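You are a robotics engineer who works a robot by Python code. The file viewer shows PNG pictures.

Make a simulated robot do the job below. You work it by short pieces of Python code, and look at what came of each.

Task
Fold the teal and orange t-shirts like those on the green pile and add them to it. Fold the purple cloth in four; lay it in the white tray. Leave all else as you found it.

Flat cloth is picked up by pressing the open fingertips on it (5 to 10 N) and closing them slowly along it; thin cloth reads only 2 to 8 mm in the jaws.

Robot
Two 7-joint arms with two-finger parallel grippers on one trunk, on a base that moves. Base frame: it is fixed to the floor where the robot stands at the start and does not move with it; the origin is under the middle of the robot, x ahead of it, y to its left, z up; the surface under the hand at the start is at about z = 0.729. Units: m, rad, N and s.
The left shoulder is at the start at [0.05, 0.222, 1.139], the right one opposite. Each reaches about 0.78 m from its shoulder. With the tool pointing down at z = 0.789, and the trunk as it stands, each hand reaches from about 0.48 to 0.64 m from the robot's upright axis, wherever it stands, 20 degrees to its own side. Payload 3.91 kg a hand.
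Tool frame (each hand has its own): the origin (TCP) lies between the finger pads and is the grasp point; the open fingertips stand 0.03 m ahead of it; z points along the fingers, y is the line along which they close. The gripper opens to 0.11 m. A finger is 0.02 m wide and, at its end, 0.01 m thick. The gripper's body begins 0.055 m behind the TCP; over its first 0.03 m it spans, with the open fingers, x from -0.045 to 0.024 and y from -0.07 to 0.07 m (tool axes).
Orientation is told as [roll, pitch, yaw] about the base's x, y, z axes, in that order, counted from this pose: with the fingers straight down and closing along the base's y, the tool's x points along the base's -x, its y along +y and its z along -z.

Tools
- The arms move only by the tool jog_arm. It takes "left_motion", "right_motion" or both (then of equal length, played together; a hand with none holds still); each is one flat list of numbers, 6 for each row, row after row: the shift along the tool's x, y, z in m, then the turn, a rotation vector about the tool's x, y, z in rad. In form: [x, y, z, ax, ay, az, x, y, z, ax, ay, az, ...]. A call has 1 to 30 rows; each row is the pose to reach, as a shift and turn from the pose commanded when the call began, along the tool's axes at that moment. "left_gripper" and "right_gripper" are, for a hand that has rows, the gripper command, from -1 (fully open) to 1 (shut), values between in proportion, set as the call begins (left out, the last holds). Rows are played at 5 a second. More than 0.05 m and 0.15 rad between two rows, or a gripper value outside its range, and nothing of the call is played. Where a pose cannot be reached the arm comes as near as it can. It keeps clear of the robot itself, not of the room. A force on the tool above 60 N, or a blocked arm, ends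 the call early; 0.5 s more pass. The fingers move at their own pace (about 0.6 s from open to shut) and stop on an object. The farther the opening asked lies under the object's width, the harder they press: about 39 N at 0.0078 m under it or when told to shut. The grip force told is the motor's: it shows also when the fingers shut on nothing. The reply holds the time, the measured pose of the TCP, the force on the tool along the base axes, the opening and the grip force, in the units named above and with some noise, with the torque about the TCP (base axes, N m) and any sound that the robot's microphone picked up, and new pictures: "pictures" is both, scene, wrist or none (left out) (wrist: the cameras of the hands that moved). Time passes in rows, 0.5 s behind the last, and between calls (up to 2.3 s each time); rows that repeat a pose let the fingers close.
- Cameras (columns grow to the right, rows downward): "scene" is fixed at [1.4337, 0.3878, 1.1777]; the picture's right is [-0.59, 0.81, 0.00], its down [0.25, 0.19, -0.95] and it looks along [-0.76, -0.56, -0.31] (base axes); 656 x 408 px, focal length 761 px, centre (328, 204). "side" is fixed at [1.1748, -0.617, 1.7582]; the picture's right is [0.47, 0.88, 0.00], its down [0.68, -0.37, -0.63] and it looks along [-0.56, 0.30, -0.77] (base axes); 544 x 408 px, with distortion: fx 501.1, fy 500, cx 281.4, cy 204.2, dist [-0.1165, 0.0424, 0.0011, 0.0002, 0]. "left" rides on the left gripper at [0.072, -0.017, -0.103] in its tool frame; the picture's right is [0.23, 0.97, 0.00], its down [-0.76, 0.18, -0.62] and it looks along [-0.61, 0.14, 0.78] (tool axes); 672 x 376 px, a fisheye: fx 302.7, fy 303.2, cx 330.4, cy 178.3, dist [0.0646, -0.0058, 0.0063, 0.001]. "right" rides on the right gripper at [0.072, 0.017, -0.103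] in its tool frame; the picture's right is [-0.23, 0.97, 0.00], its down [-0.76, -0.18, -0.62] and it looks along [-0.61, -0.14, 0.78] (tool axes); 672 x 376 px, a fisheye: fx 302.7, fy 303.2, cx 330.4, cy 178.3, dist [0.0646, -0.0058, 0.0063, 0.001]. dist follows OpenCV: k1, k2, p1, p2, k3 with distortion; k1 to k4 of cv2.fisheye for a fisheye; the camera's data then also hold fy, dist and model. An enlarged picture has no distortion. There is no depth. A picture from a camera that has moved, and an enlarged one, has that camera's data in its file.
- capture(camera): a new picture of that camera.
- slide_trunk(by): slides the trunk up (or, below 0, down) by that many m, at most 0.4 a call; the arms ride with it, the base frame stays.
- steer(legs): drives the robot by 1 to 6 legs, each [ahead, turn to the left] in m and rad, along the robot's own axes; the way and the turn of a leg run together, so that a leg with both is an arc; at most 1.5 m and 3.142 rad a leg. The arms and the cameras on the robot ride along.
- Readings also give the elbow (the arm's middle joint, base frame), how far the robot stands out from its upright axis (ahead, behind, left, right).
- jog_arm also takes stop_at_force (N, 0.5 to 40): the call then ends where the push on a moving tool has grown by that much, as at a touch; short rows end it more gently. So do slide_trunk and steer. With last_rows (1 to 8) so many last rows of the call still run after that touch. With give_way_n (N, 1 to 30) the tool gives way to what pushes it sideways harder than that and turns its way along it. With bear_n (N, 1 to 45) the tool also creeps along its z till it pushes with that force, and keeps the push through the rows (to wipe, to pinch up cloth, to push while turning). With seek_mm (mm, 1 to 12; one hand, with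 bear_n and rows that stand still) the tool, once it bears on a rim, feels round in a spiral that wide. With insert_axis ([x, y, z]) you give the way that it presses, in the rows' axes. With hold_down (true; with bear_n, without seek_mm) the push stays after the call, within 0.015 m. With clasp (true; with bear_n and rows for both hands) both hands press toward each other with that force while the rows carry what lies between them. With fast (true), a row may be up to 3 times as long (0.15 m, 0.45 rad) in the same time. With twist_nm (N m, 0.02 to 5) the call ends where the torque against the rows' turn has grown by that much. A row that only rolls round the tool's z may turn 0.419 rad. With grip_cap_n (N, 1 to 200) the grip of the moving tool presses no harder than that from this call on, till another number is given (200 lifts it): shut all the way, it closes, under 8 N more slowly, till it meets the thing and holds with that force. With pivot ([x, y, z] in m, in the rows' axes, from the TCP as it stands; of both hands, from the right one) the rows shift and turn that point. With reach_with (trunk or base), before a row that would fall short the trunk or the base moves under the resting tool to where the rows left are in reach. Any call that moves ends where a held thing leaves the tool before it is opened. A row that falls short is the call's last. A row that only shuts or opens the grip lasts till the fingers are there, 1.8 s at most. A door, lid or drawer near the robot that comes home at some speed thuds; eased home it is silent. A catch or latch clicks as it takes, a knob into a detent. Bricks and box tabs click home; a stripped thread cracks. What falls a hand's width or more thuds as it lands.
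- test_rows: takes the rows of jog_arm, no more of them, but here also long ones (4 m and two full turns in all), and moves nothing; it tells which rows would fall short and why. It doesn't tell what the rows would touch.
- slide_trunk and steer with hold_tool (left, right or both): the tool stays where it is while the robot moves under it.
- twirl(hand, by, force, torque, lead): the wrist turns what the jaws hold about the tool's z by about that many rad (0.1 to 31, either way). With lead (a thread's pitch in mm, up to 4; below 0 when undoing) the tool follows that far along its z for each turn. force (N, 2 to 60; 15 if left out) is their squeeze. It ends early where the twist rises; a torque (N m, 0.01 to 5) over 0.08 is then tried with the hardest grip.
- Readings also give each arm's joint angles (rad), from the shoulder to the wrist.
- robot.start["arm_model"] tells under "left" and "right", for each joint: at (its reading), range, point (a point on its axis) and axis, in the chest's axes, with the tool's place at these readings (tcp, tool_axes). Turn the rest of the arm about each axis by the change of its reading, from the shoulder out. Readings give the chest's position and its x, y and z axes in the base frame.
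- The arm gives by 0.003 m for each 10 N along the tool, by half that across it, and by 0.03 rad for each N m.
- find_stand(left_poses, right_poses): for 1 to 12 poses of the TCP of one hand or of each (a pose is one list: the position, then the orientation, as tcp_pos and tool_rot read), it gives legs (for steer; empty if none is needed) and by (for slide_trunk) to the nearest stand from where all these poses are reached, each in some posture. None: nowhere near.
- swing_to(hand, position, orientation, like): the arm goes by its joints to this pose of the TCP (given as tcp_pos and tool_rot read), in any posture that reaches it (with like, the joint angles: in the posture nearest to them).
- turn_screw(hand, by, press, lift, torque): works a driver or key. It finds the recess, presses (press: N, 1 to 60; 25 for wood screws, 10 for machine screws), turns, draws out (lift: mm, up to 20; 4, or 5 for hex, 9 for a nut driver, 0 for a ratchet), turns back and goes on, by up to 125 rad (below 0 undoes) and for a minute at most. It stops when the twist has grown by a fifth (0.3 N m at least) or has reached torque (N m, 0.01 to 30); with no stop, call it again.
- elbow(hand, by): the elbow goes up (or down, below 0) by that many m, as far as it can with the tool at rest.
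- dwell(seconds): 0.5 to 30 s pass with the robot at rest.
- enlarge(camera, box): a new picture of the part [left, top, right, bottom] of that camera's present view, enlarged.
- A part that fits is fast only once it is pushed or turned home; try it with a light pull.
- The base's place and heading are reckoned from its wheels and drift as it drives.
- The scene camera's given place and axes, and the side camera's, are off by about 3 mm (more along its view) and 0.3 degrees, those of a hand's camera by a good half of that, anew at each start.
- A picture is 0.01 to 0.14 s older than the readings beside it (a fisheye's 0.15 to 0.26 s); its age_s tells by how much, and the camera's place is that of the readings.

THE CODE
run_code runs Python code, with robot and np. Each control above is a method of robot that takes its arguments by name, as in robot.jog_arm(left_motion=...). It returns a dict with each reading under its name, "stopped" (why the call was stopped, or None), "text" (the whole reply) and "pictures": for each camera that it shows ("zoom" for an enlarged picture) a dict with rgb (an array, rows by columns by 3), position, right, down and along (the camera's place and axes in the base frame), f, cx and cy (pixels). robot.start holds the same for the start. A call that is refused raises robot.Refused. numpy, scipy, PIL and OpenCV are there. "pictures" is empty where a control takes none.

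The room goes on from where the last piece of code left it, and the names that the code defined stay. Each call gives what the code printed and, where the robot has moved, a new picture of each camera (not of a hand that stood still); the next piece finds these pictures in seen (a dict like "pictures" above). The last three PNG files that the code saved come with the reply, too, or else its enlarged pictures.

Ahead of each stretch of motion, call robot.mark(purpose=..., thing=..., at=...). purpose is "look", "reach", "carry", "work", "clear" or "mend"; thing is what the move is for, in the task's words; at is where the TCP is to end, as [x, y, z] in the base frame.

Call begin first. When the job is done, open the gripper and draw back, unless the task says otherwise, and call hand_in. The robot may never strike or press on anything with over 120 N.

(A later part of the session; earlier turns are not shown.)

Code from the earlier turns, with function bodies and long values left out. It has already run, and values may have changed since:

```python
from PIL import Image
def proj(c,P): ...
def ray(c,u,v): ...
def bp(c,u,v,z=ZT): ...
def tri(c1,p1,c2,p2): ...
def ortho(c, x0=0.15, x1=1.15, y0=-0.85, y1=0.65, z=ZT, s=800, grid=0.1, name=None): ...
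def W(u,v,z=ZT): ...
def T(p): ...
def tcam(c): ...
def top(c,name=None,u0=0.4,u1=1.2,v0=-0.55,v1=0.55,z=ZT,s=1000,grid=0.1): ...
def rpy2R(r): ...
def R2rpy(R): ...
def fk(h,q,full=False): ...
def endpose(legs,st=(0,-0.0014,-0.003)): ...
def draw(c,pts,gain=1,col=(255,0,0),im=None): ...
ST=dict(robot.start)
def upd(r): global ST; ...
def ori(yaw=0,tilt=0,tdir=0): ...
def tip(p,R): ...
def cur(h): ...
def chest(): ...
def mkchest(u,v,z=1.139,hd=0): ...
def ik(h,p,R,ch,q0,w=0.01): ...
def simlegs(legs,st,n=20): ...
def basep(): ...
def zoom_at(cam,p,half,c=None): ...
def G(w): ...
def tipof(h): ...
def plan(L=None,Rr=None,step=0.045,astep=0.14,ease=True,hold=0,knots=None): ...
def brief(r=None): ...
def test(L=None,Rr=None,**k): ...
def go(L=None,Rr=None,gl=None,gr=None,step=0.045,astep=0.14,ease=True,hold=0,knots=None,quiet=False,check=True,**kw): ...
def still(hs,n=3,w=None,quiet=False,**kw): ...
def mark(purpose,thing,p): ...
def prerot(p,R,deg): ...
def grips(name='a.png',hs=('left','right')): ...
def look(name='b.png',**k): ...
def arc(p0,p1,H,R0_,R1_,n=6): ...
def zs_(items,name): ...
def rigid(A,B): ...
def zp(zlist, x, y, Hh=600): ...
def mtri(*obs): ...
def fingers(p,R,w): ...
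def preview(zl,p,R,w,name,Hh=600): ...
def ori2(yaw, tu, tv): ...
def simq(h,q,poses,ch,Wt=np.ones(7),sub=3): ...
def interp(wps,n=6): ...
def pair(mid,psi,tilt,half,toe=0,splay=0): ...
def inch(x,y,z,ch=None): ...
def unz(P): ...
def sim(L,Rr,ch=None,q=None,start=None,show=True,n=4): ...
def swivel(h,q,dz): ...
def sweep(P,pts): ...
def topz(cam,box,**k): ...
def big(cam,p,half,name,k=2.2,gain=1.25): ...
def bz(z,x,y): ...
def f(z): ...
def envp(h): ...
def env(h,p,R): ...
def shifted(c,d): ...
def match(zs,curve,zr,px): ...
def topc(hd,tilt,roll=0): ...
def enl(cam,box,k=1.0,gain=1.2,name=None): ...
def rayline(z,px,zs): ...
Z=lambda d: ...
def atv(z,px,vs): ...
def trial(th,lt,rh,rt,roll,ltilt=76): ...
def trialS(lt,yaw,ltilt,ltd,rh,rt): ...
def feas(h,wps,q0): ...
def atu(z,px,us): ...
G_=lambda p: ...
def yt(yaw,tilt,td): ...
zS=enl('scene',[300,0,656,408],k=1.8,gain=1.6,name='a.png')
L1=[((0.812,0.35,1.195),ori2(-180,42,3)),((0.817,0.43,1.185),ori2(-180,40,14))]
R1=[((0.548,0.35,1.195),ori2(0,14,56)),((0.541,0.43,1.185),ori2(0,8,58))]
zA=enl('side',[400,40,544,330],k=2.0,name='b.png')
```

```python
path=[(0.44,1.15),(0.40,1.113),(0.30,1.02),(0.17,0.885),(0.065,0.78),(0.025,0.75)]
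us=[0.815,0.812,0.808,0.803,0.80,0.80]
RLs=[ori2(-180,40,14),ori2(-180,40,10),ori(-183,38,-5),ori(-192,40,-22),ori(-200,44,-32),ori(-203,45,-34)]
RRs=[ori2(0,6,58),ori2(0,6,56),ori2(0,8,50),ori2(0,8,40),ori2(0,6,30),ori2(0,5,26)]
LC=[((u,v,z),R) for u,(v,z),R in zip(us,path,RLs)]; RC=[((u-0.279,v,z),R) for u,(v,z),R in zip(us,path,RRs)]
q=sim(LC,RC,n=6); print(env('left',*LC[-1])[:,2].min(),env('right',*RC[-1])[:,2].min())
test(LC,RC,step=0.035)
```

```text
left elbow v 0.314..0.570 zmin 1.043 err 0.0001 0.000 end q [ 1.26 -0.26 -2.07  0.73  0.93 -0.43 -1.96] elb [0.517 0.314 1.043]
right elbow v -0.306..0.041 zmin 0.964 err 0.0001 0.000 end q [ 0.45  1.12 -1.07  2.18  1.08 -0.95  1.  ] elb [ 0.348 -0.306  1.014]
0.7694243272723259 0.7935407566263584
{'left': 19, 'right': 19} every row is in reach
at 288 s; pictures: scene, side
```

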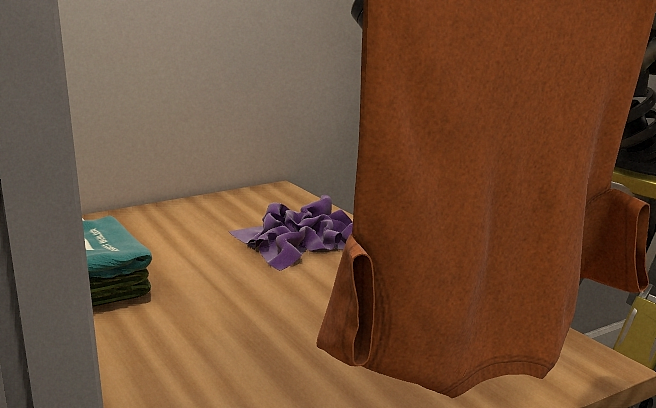

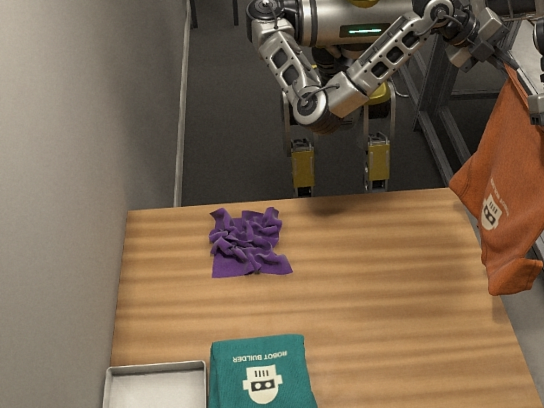

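```python
r=go(LC,RC,step=0.035,hold=1)
c=look('b.png')
zS=enl('scene',[150,150,656,408],k=1.8,gain=1.4,name='a.png')
```

```text
left tip [0.802 0.025 0.75 ] w 0.0025 F [-0.8  1.4 -1.7] elb [0.515 0.312 1.04 ] q [ 1.25 -0.26 -2.06  0.71  0.94 -0.43 -1.99]
right tip [0.519 0.026 0.749] w 0.0025 F [ 2.5 -1.6 -1.1] elb [ 0.347 -0.306  1.011] q [ 0.44  1.12 -1.06  2.18  1.08 -0.95  0.99]
t 294.8 chest [0.206 0.171 1.139] hd 2.4
  >> ["left joints allow a turn about the tool's z of: [1.222, -4.189]", "right joints allow a turn about the tool's z of: [2.094, -4.189]"]
at 295 s; pictures: scene, right, left, side, b.png, a.png
```

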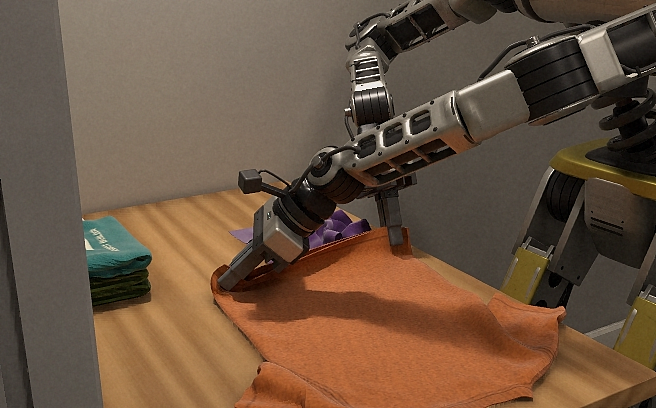

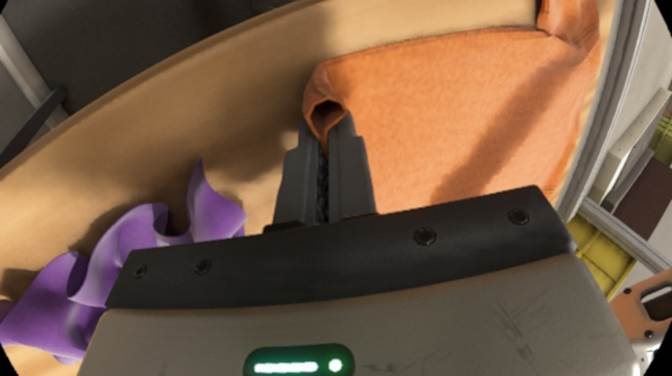

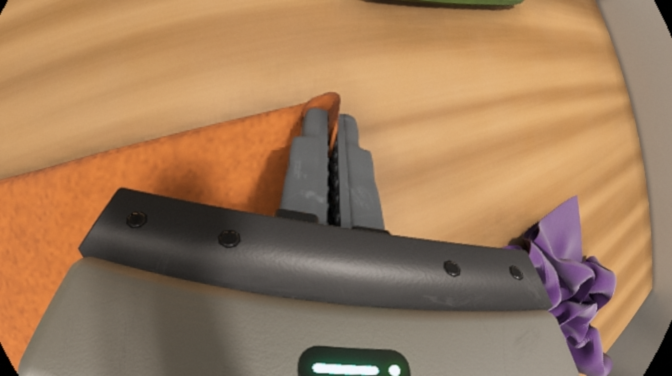

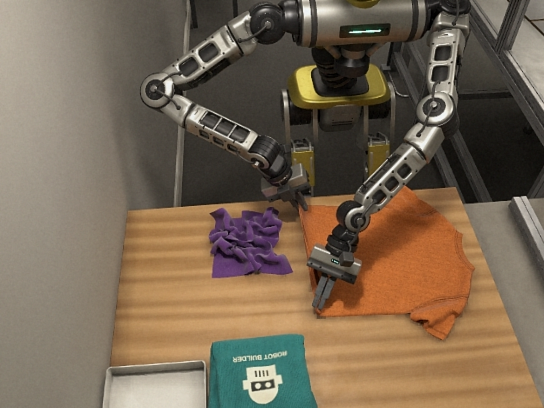

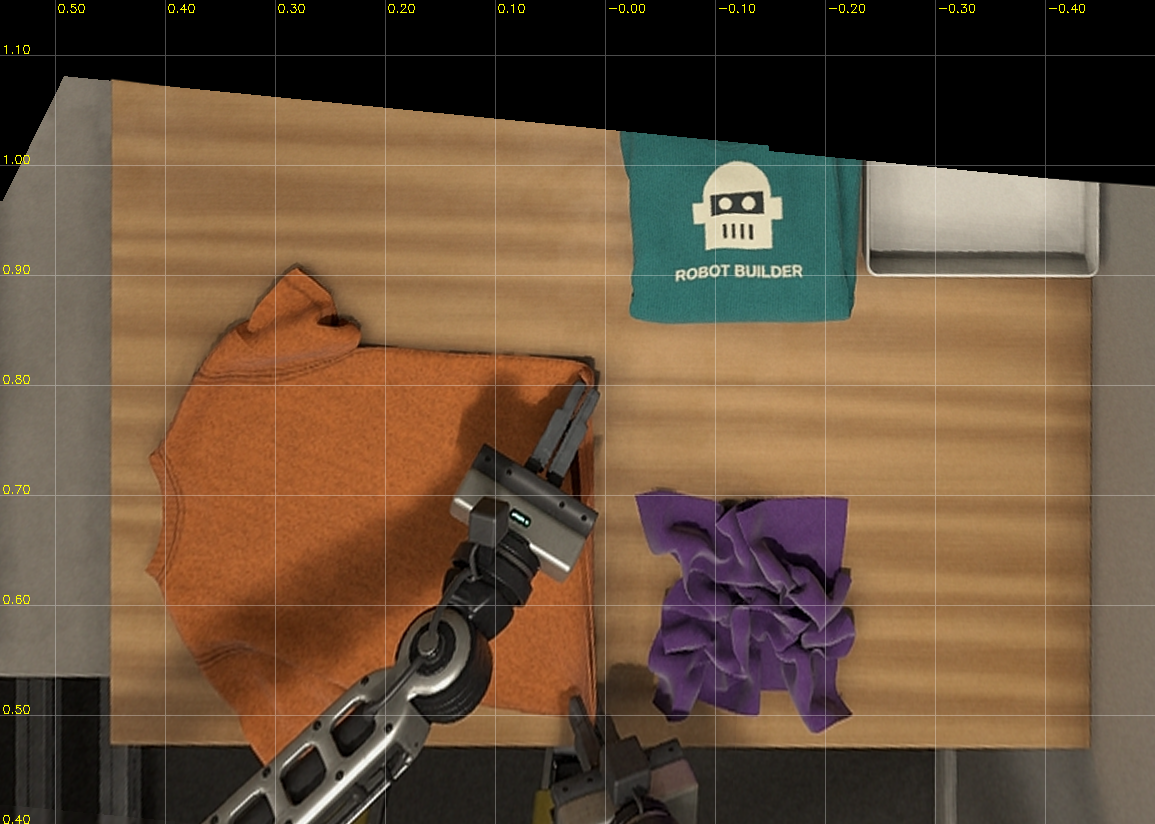

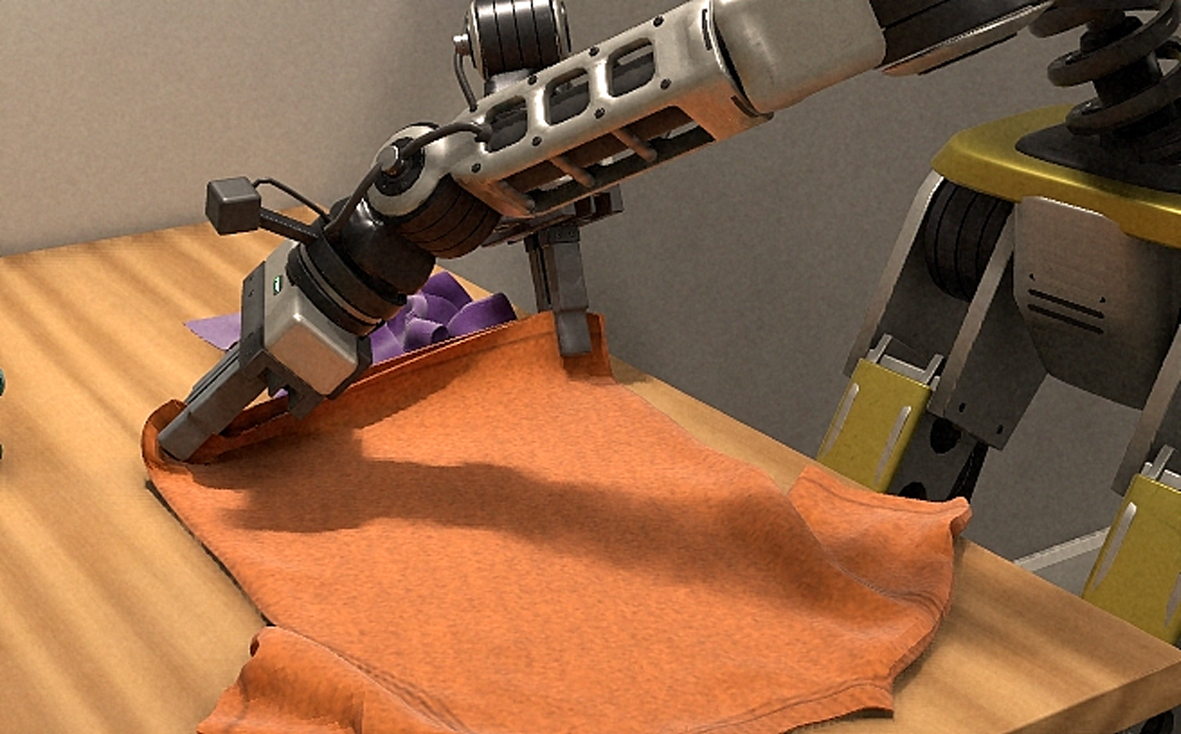

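```python
RL_=ori(-200,45,-32); RR_=ori2(0,5,30)
r=go([((0.801,0.014,0.739),RL_)],[((0.521,0.014,0.739),RR_)],step=0.012,quiet=True)
mark('clear','orange t-shirt',(0.79,-0.03,0.80))
L1=[((0.801,0.013,0.739),RL_),((0.80,-0.005,0.739),RL_),((0.798,-0.028,0.745),RL_),((0.78,-0.025,0.80),RL_)]
R1=[((0.521,0.013,0.739),RR_),((0.521,0.002,0.741),RR_),((0.521,-0.012,0.755),RR_),((0.521,-0.02,0.81),ori2(10,3,24))]
r=go(L1,R1,gl=0.026,gr=0.026,knots=[0,1,2,3,5],step=0.02)
c=look('b.png')
zS=enl('scene',[150,150,656,408],k=1.8,gain=1.4,name='a.png')
```

```text
Traceback (most recent call last):
  File "code133", line 6, in <module>
    r=go(L1,R1,gl=0.026,gr=0.026,knots=[0,1,2,3,5],step=0.02)
  File "code13", line 46, in go
    if 'short' in t: raise RuntimeError(t)
                     ^^^^^^^^^^^^^^^^^^^^^
RuntimeError: left hand would fall short: row 2, 3, 4 (row 2: the arm would meet the robot's body; short by 0.011 m and 0.0 rad; another posture of the arm reaches the last pose; with reach_with the robot looks for a place from which the rows are in reach)
at 296 s; pictures: scene, right, left, side
```

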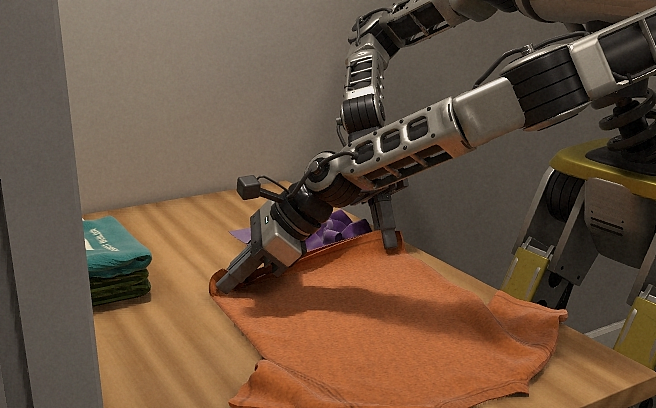

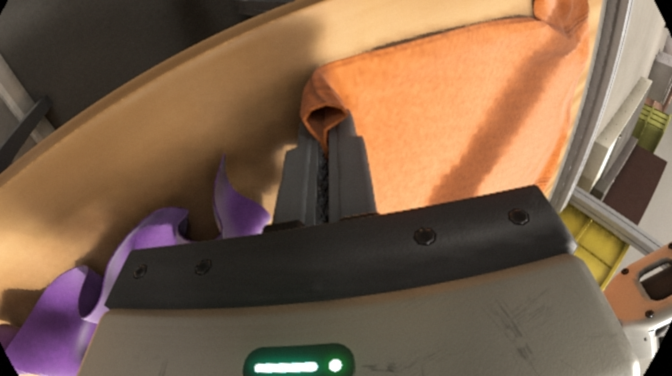

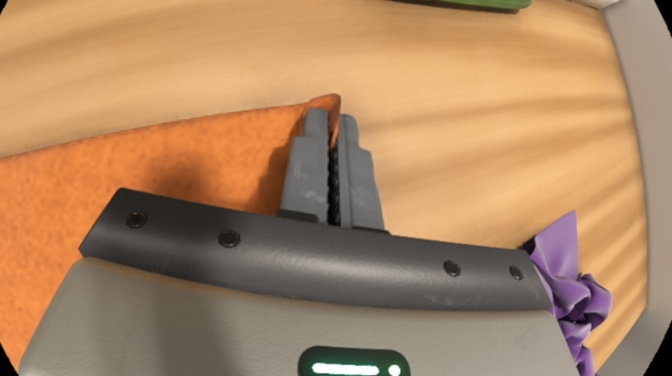

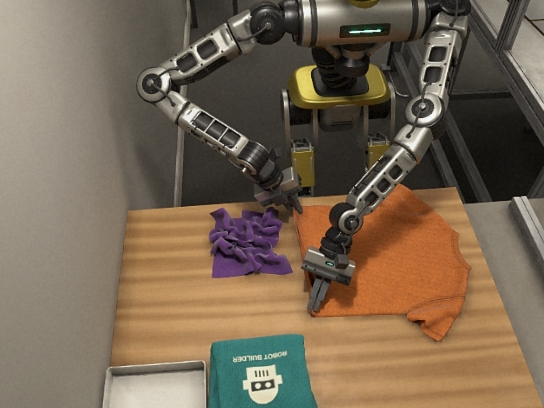

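```python
wr=tipof('left')-0.235*cur('left')[1][:,2]
def piv(d,dz=0,tl=45): 
    R=ori(-200+d,tl,-32+d); return (wr+0.235*R[:,2]+[0,0,dz],R)
L1=[piv(0),piv(-7),piv(-15,0.005),piv(-15,0.06)]
L1[-1]=(L1[-1][0]+[-0.01,0.01,0],L1[-1][1]); print([x[0].round(3) for x in L1])
r=go(L1,R1,gl=0.026,gr=0.026,knots=[0,1,2,3,5],step=0.02,astep=0.1)
c=look('b.png')
zS=enl('scene',[150,150,656,408],k=1.8,gain=1.4,name='a.png')
```

```text
[array([0.801, 0.015, 0.74 ]), array([ 0.789, -0.002,  0.74 ]), array([ 0.774, -0.019,  0.745]), array([ 0.764, -0.009,  0.8  ])]
left tip [ 0.764 -0.008  0.798] w 0.0257 F [ 0.3  2.1 -0.2] elb [0.531 0.337 1.071] q [ 1.36 -0.18 -1.98  0.98  1.06 -0.44 -2.2 ]
right tip [ 0.521 -0.02   0.81 ] w 0.0257 F [-0.  -2.5 -0.4] elb [ 0.334 -0.33   1.066] q [ 0.54  1.31 -0.97  2.27  1.36 -1.05  0.72]
t 298.5 chest [0.206 0.171 1.139] hd 2.4
  >> ["left joints allow a turn about the tool's z of: [1.222, -4.363]", "right joints allow a turn about the tool's z of: [2.269, -3.665]"]
at 298 s; pictures: scene, right, left, side, b.png, a.png
```

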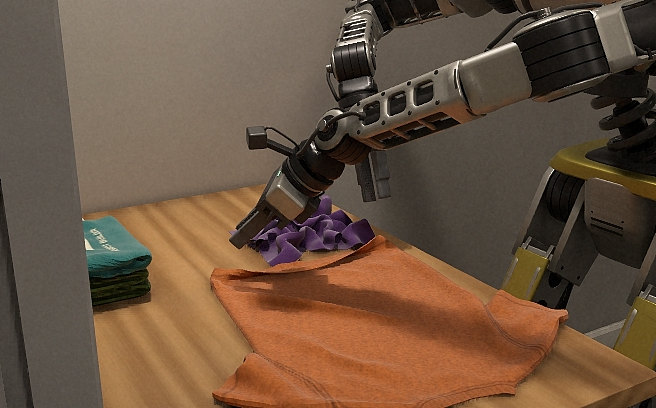

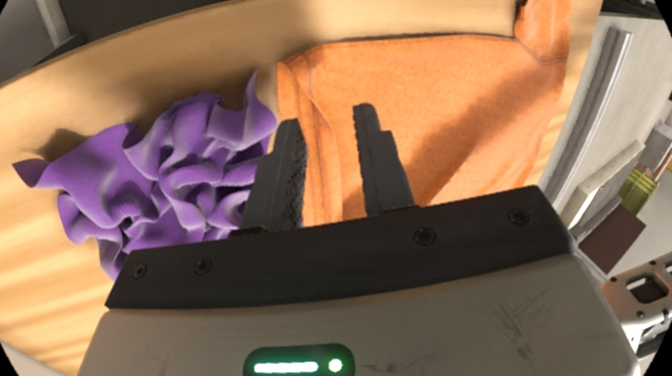

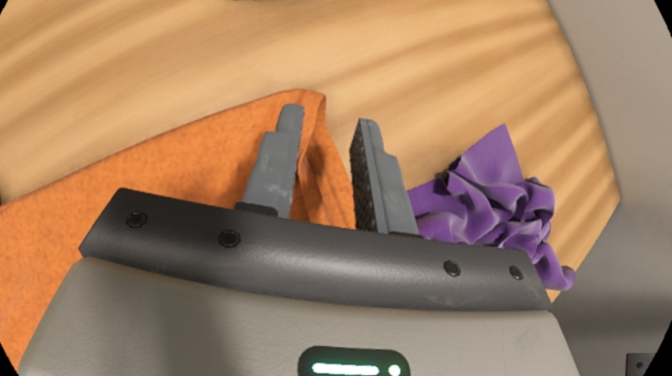

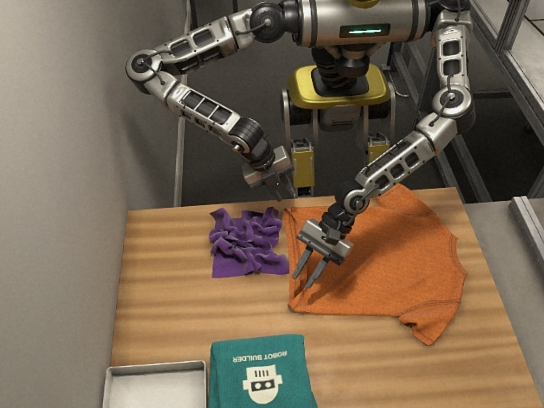

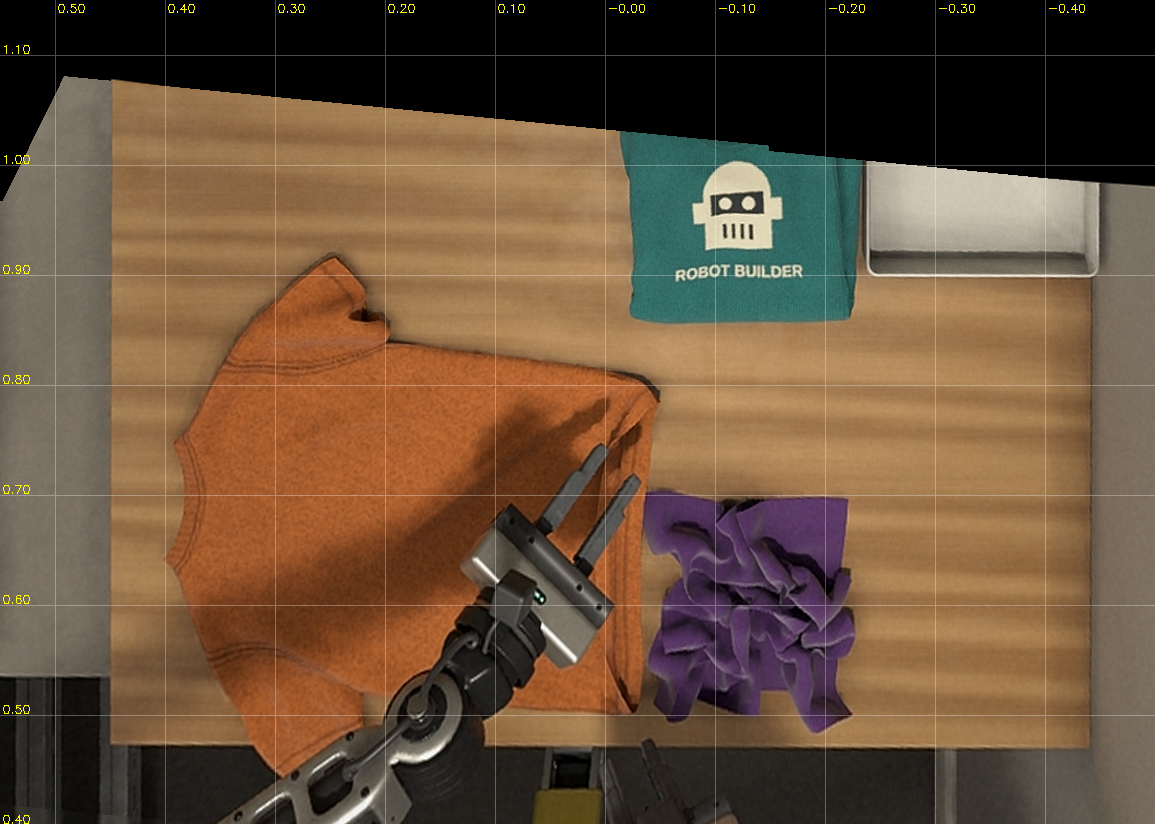

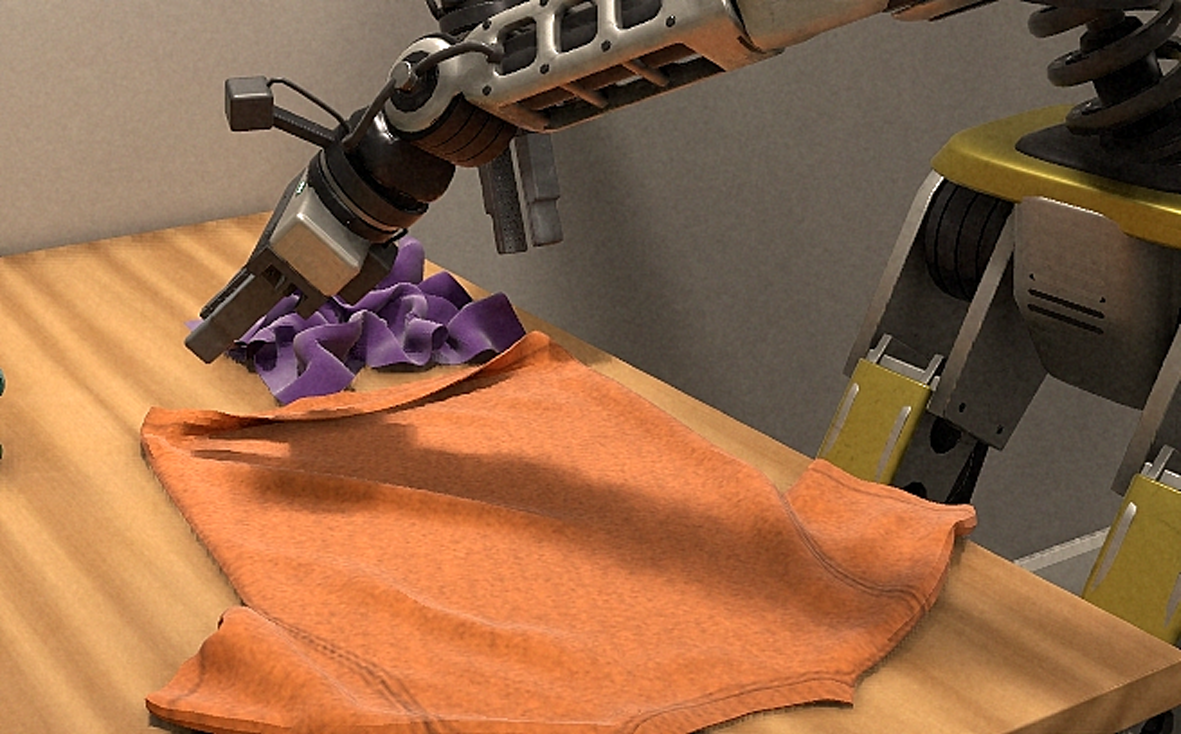

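```python
zS=enl('scene',[200,215,410,310],k=1.9,gain=1.4,name='a.png')
z1=enl('right',[250,30,400,230],k=1.0,gain=1.0); z2=enl('left',[250,70,400,240],k=1.0,gain=1.1)
Image.fromarray(np.hstack([z1['im'],z2['im']])).save('c.png')
zA=enl('side',[270,190,350,325],k=2.2,gain=1.2,name='b.png')
```

```text
at 298 s; pictures: a.png, c.png, b.png
```

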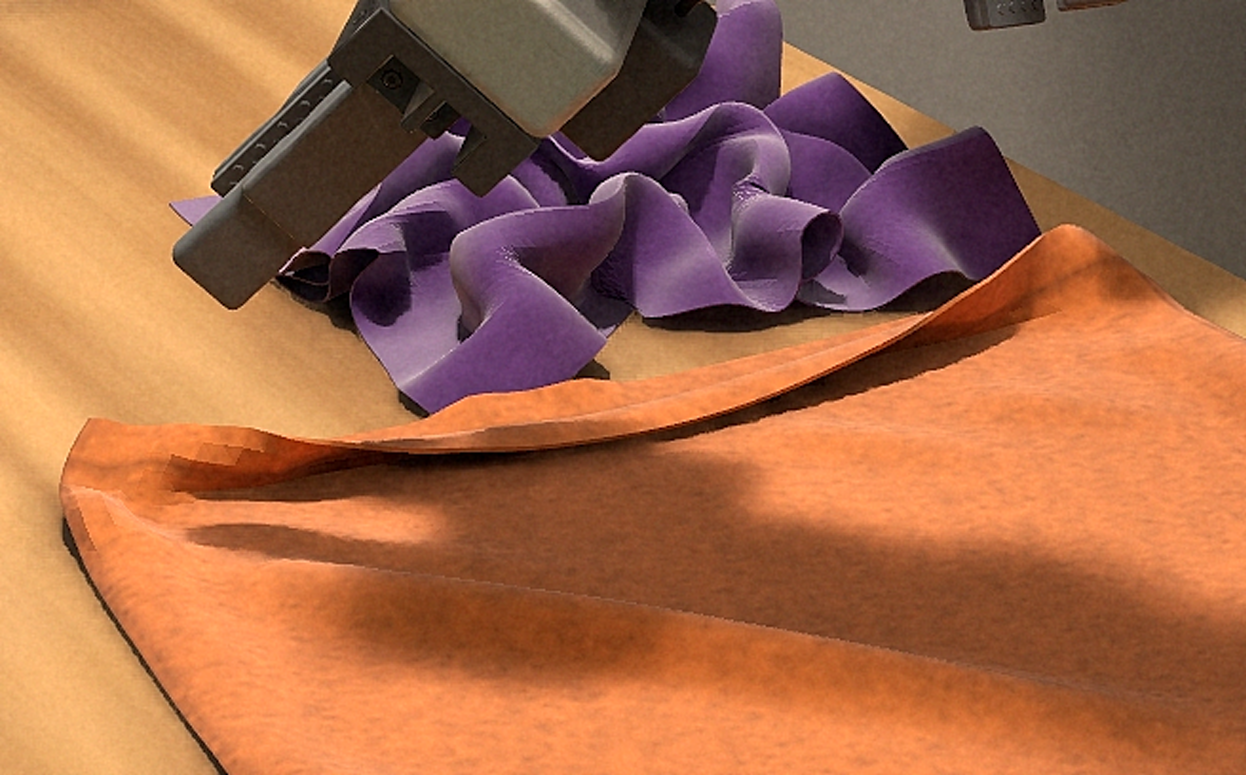

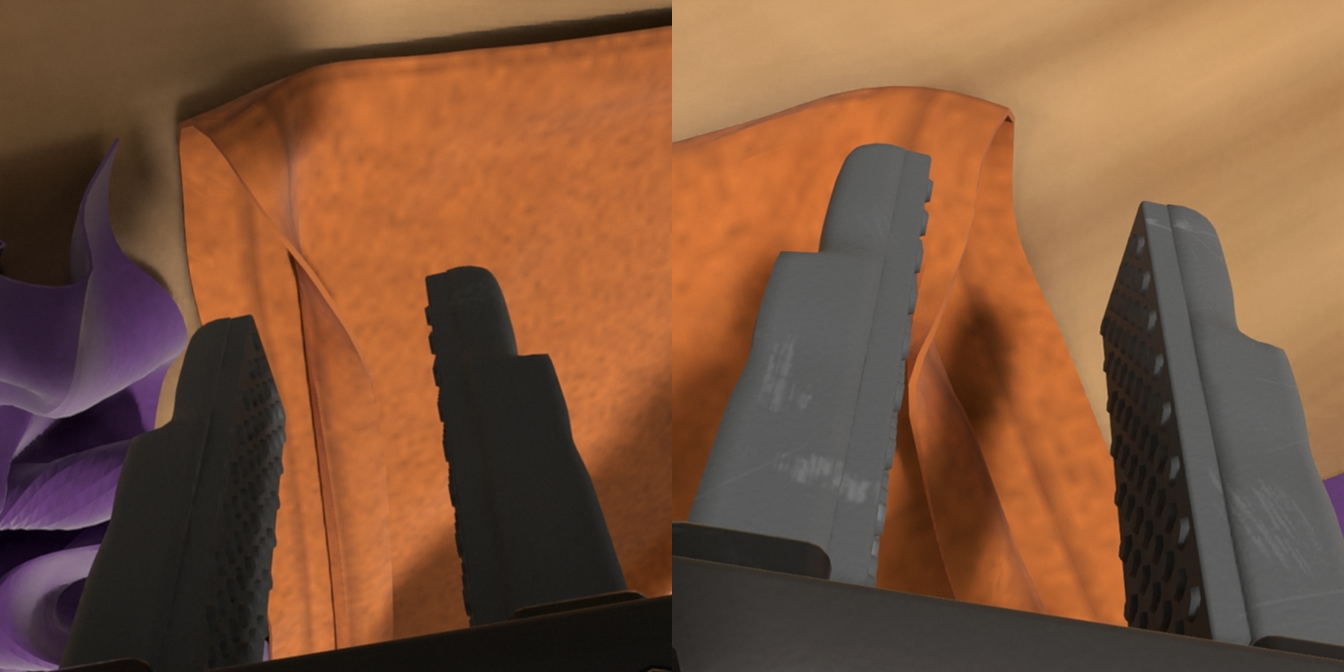

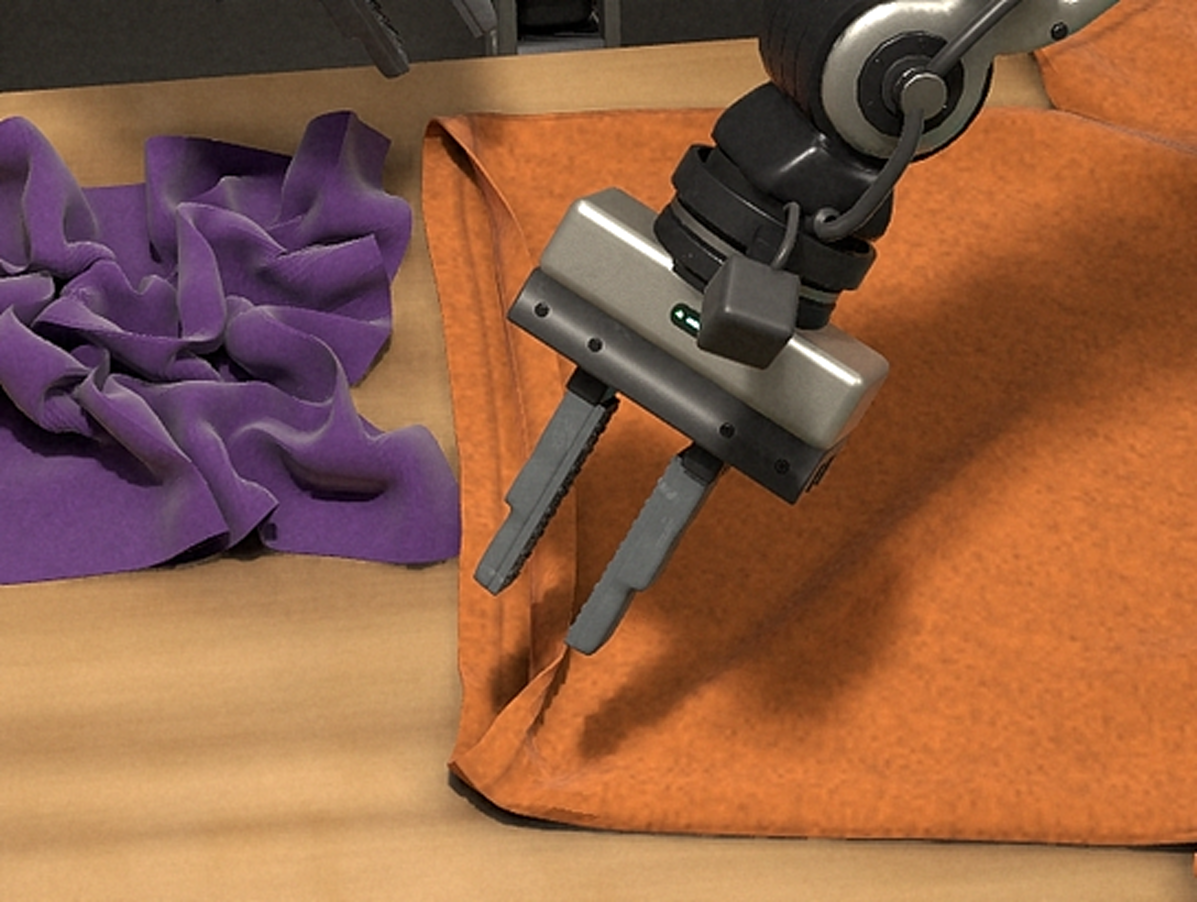

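```python
Ri=ori2(-5,0,-2.0)
print(fingers((0.625,0.036,0.733),Ri,0.064).round(4)[:,0])
L1=[((0.70,0.09,0.84),ori(-180,32,-45)),((0.58,0.22,0.85),ori(-130,14,-45)),((0.495,0.29,0.82),ori(-90,0,0))]
R1=[((0.53,-0.015,0.81),ori2(8,3,22)),((0.59,0.02,0.79),ori2(0,2,8)),((0.625,0.036,0.742),Ri)]
sim(L1,R1,n=6)
mark('reach','orange t-shirt',(0.625,0.036,0.732))
r=go(L1,R1,gl=0.04,gr=0.0,grip_cap_n=35)
c=look('b.png')
zL=enl('left',[200,0,460,240],k=1.3,gain=1.1,name='c.png')
```

```text
[[0.632 0.003 0.734]
 [0.638 0.067 0.732]]
left elbow v 0.357..0.574 zmin 1.079 err 0.0000 0.000 end q [ 1.39  0.67 -1.78  2.26  1.25 -1.42  0.02] elb [0.481 0.574 1.09 ]
right elbow v -0.329..-0.196 zmin 0.971 err 0.0000 0.000 end q [ 0.82  0.61 -1.18  1.73  0.96 -1.61  1.12] elb [ 0.464 -0.196  0.971]
left tip [0.494 0.289 0.821] w 0.0397 F [ 0.6 -1.3  1.1] elb [0.479 0.575 1.086] q [ 1.37  0.67 -1.76  2.26  1.25 -1.43  0.01]
right tip [0.626 0.036 0.742] w 0.0 F [-0.6 -0.9 -1. ] elb [ 0.464 -0.194  0.971] q [ 0.82  0.61 -1.18  1.72  0.95 -1.61  1.12]
t 302.6 chest [0.206 0.171 1.139] hd 2.4
  >> ["left joints allow a turn about the tool's z of: [3.142, -3.316]", "right joints allow a turn about the tool's z of: [2.618, -4.363]"]
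at 303 s; pictures: scene, right, left, side, b.png, c.png
```

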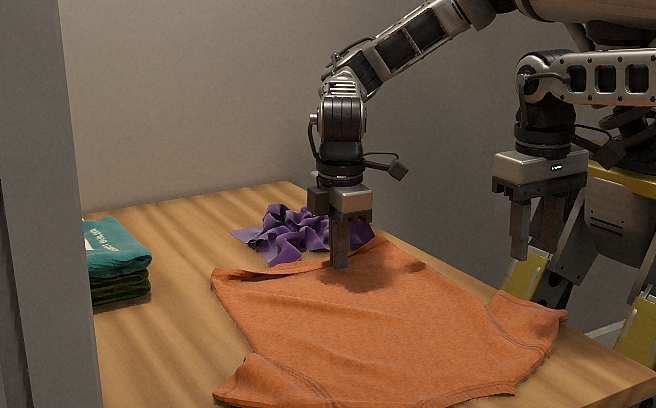

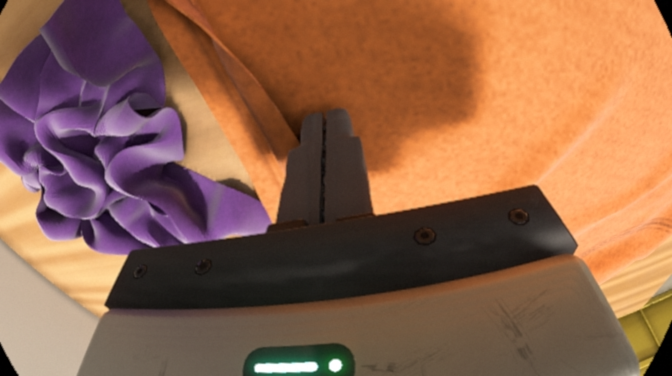

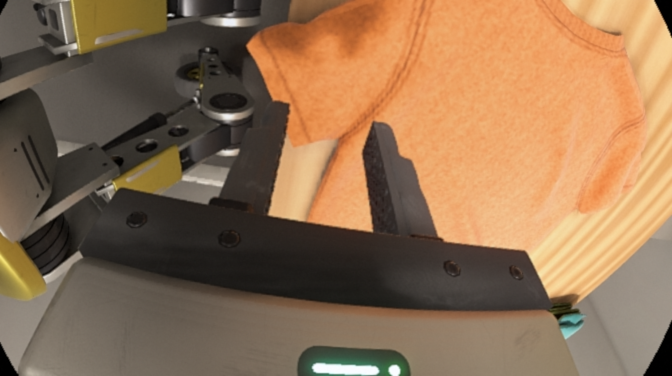

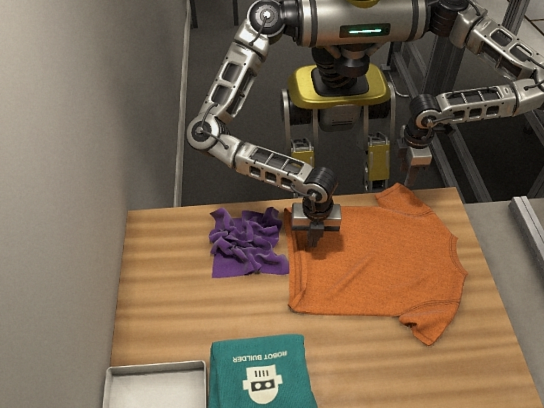

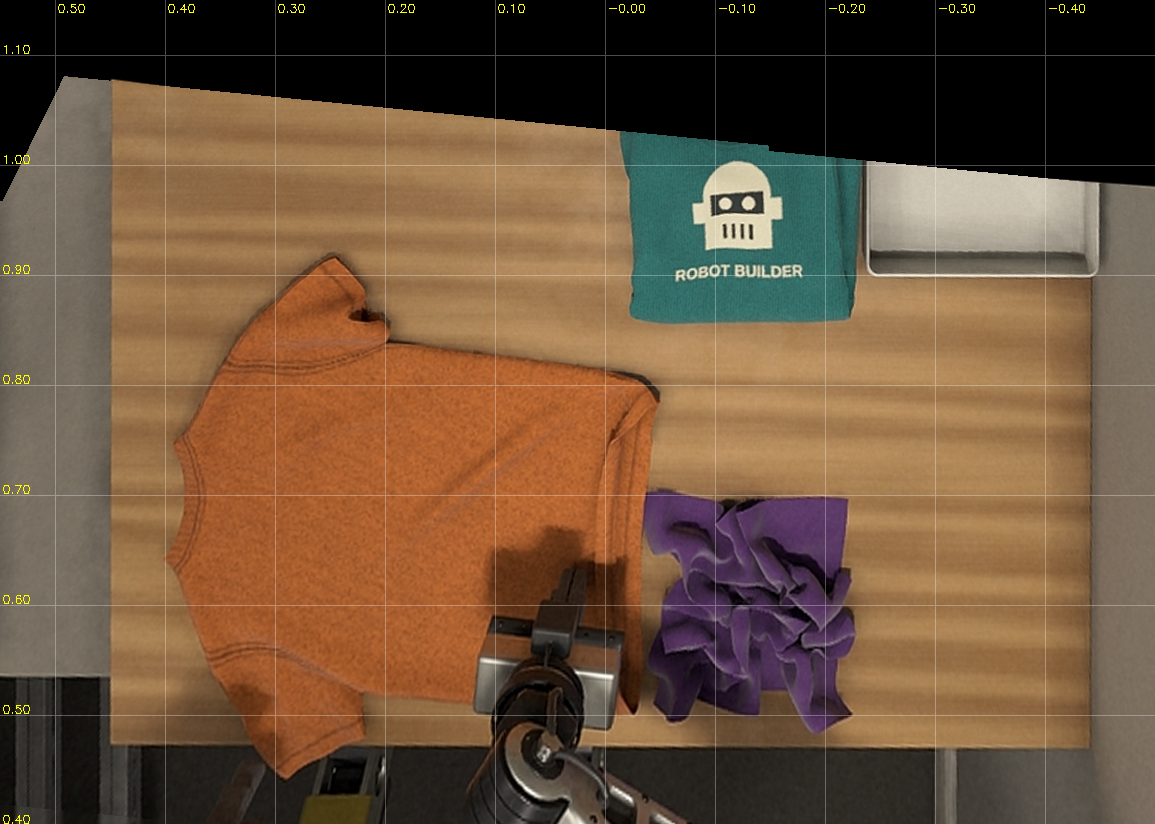

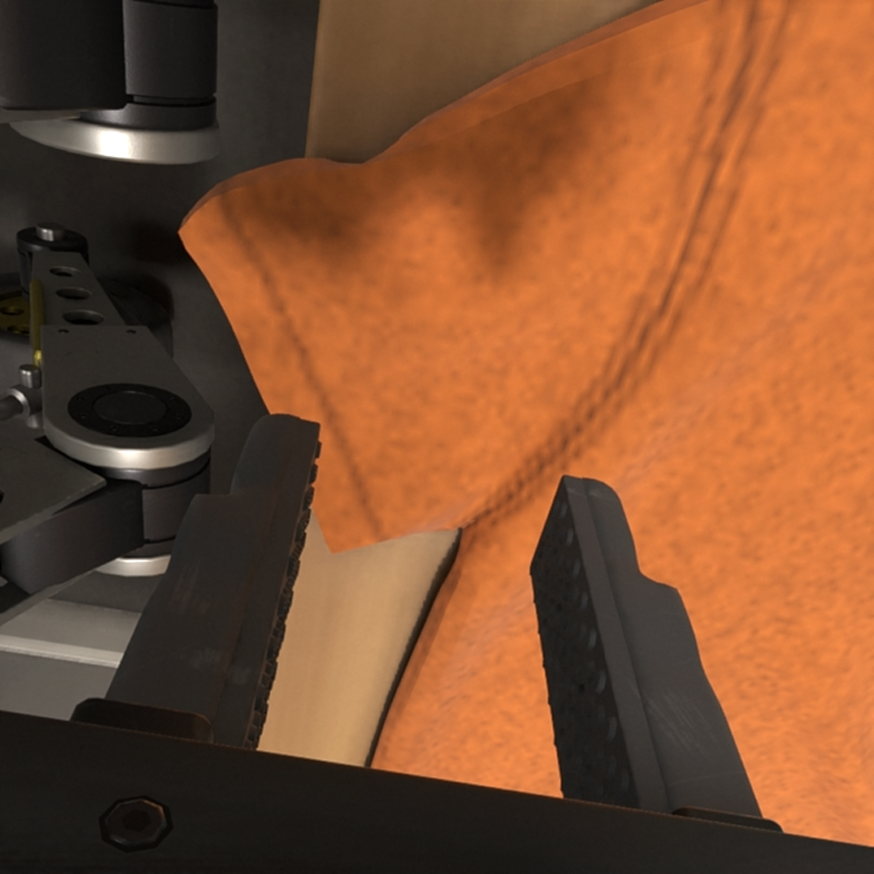

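```python
mark('work','orange t-shirt',(0.625,0.006,0.732))
r=still(['right'],n=4,bear_n=6,quiet=True); print(tipof('right'),T(ST['right_ft_force']))
p=tipof('right'); p[2]+=0.0005
r=go(None,[(p+[-0.0025,-0.029,0],None)],gr=0.066,step=0.016,ease=False,hold=1,bear_n=6)
zS=enl('scene',[200,215,410,310],k=1.7,gain=1.4,name='a.png')
c=look('b.png')
```

```text
[0.625 0.035 0.732] [-1.759 -1.495  3.7  ]
left tip [0.494 0.289 0.821] w 0.0397 F [ 0.6 -1.2  1. ] elb [0.479 0.575 1.087] q [ 1.37  0.67 -1.76  2.26  1.25 -1.43  0.01]
right tip [0.624 0.008 0.733] w 0.066 F [-0.1  0.8  4.7] elb [ 0.449 -0.215  0.973] q [ 0.78  0.69 -1.16  1.74  0.95 -1.56  1.07]
t 304.6 chest [0.206 0.171 1.139] hd 2.4
  >> ["right joints allow a turn about the tool's z of: [2.793, -4.189]"]
at 305 s; pictures: scene, right, side, a.png, b.png
```

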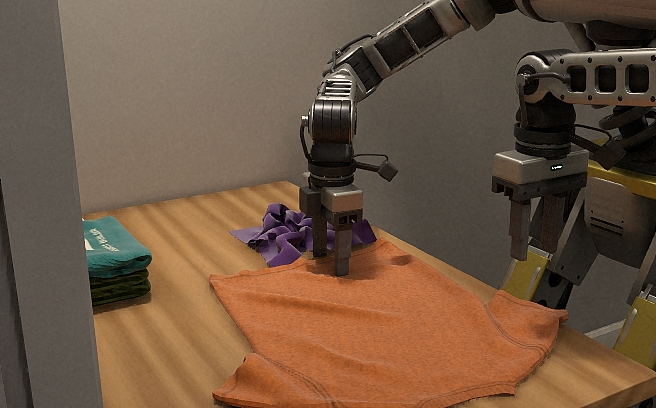

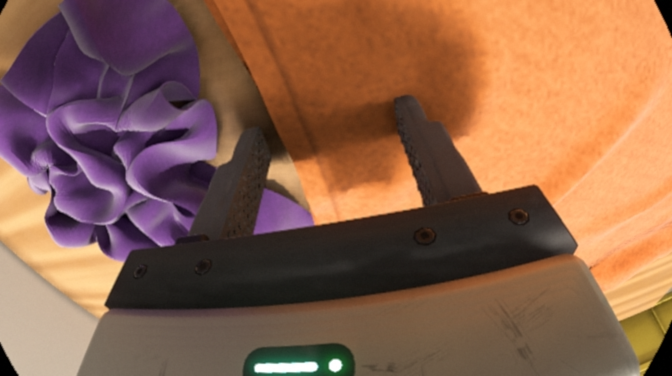

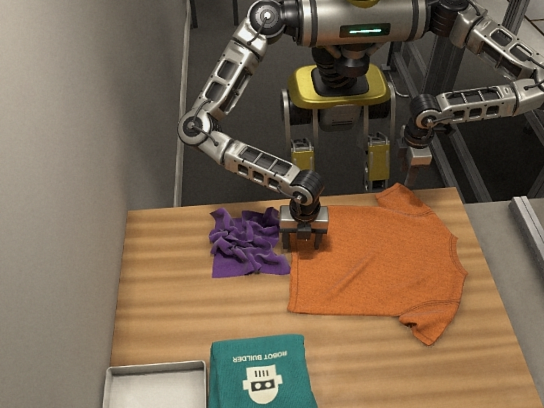

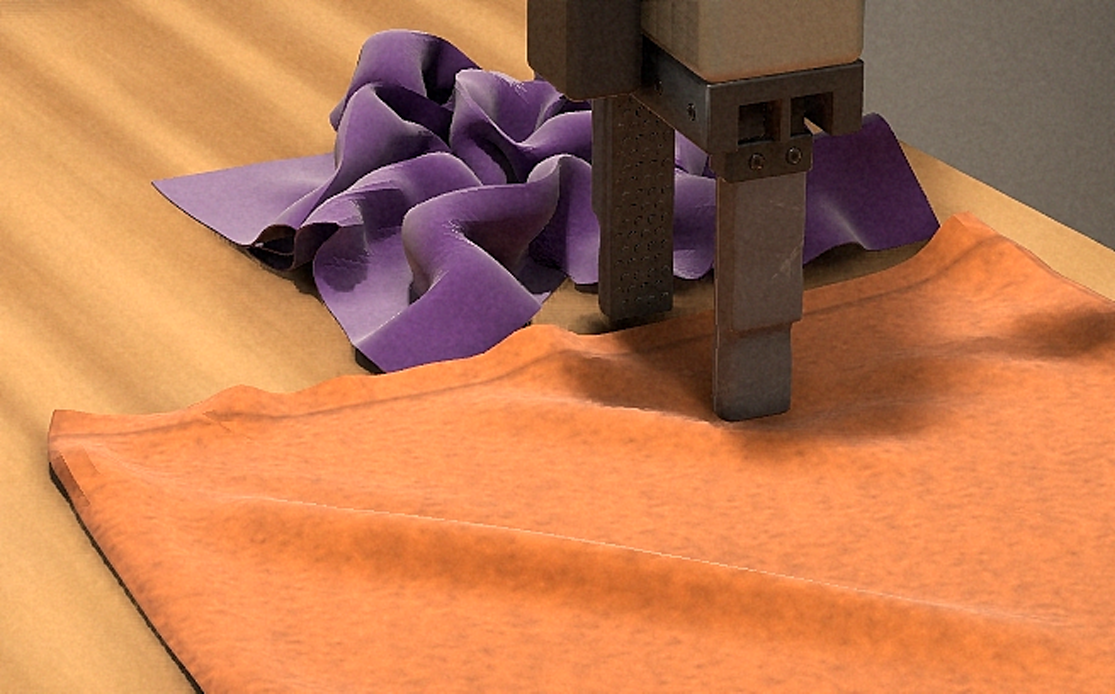

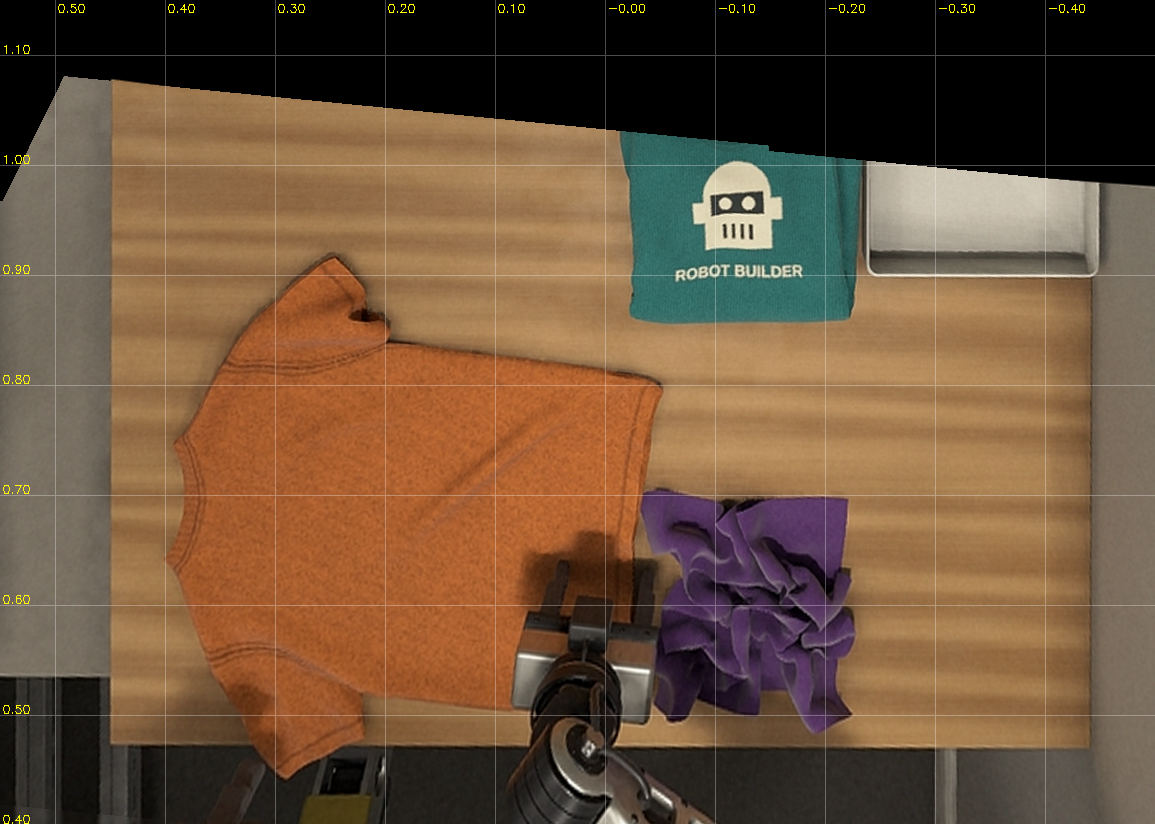

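```python
R1=[((0.615,0.008,0.765),ori(5,0,0)),((0.56,0.005,0.785),ori(50,0,0)),((0.523,0.003,0.775),ori(85,0,0))]
sim(None,R1,n=6)
mark('reach','orange t-shirt',(0.523,0.003,0.731))
r=go(None,R1,gr=0.04,astep=0.146)
zA=enl('side',[365,170,445,230],k=1.6,name='b.png')
zS=enl('scene',[470,270,590,345],k=1.5,gain=1.3,name='a.png')
Image.fromarray(top(seen['right'],None,u0=0.45,u1=0.62,v0=-0.08,v1=0.12,z=0.733,s=4000,grid=0.02)).save('c.png')
```

```text
right elbow v -0.268..-0.217 zmin 0.976 err 0.0000 0.000 end q [ 0.87  0.93 -1.36  2.21  1.03 -1.53 -0.19] elb [ 0.427 -0.268  1.018]
left tip [0.494 0.289 0.821] w 0.0397 F [ 0.5 -1.2  1.3] elb [0.479 0.575 1.087] q [ 1.37  0.67 -1.76  2.26  1.25 -1.43  0.01]
right tip [0.522 0.002 0.773] w 0.04 F [ 0.  -1.1 -0.7] elb [ 0.427 -0.268  1.017] q [ 0.87  0.92 -1.36  2.2   1.03 -1.53 -0.19]
t 307.6 chest [0.206 0.171 1.14 ] hd 2.4
  >> ["right joints allow a turn about the tool's z of: [3.491, -2.967]"]
at 308 s; pictures: scene, right, side, b.png, a.png, c.png
```

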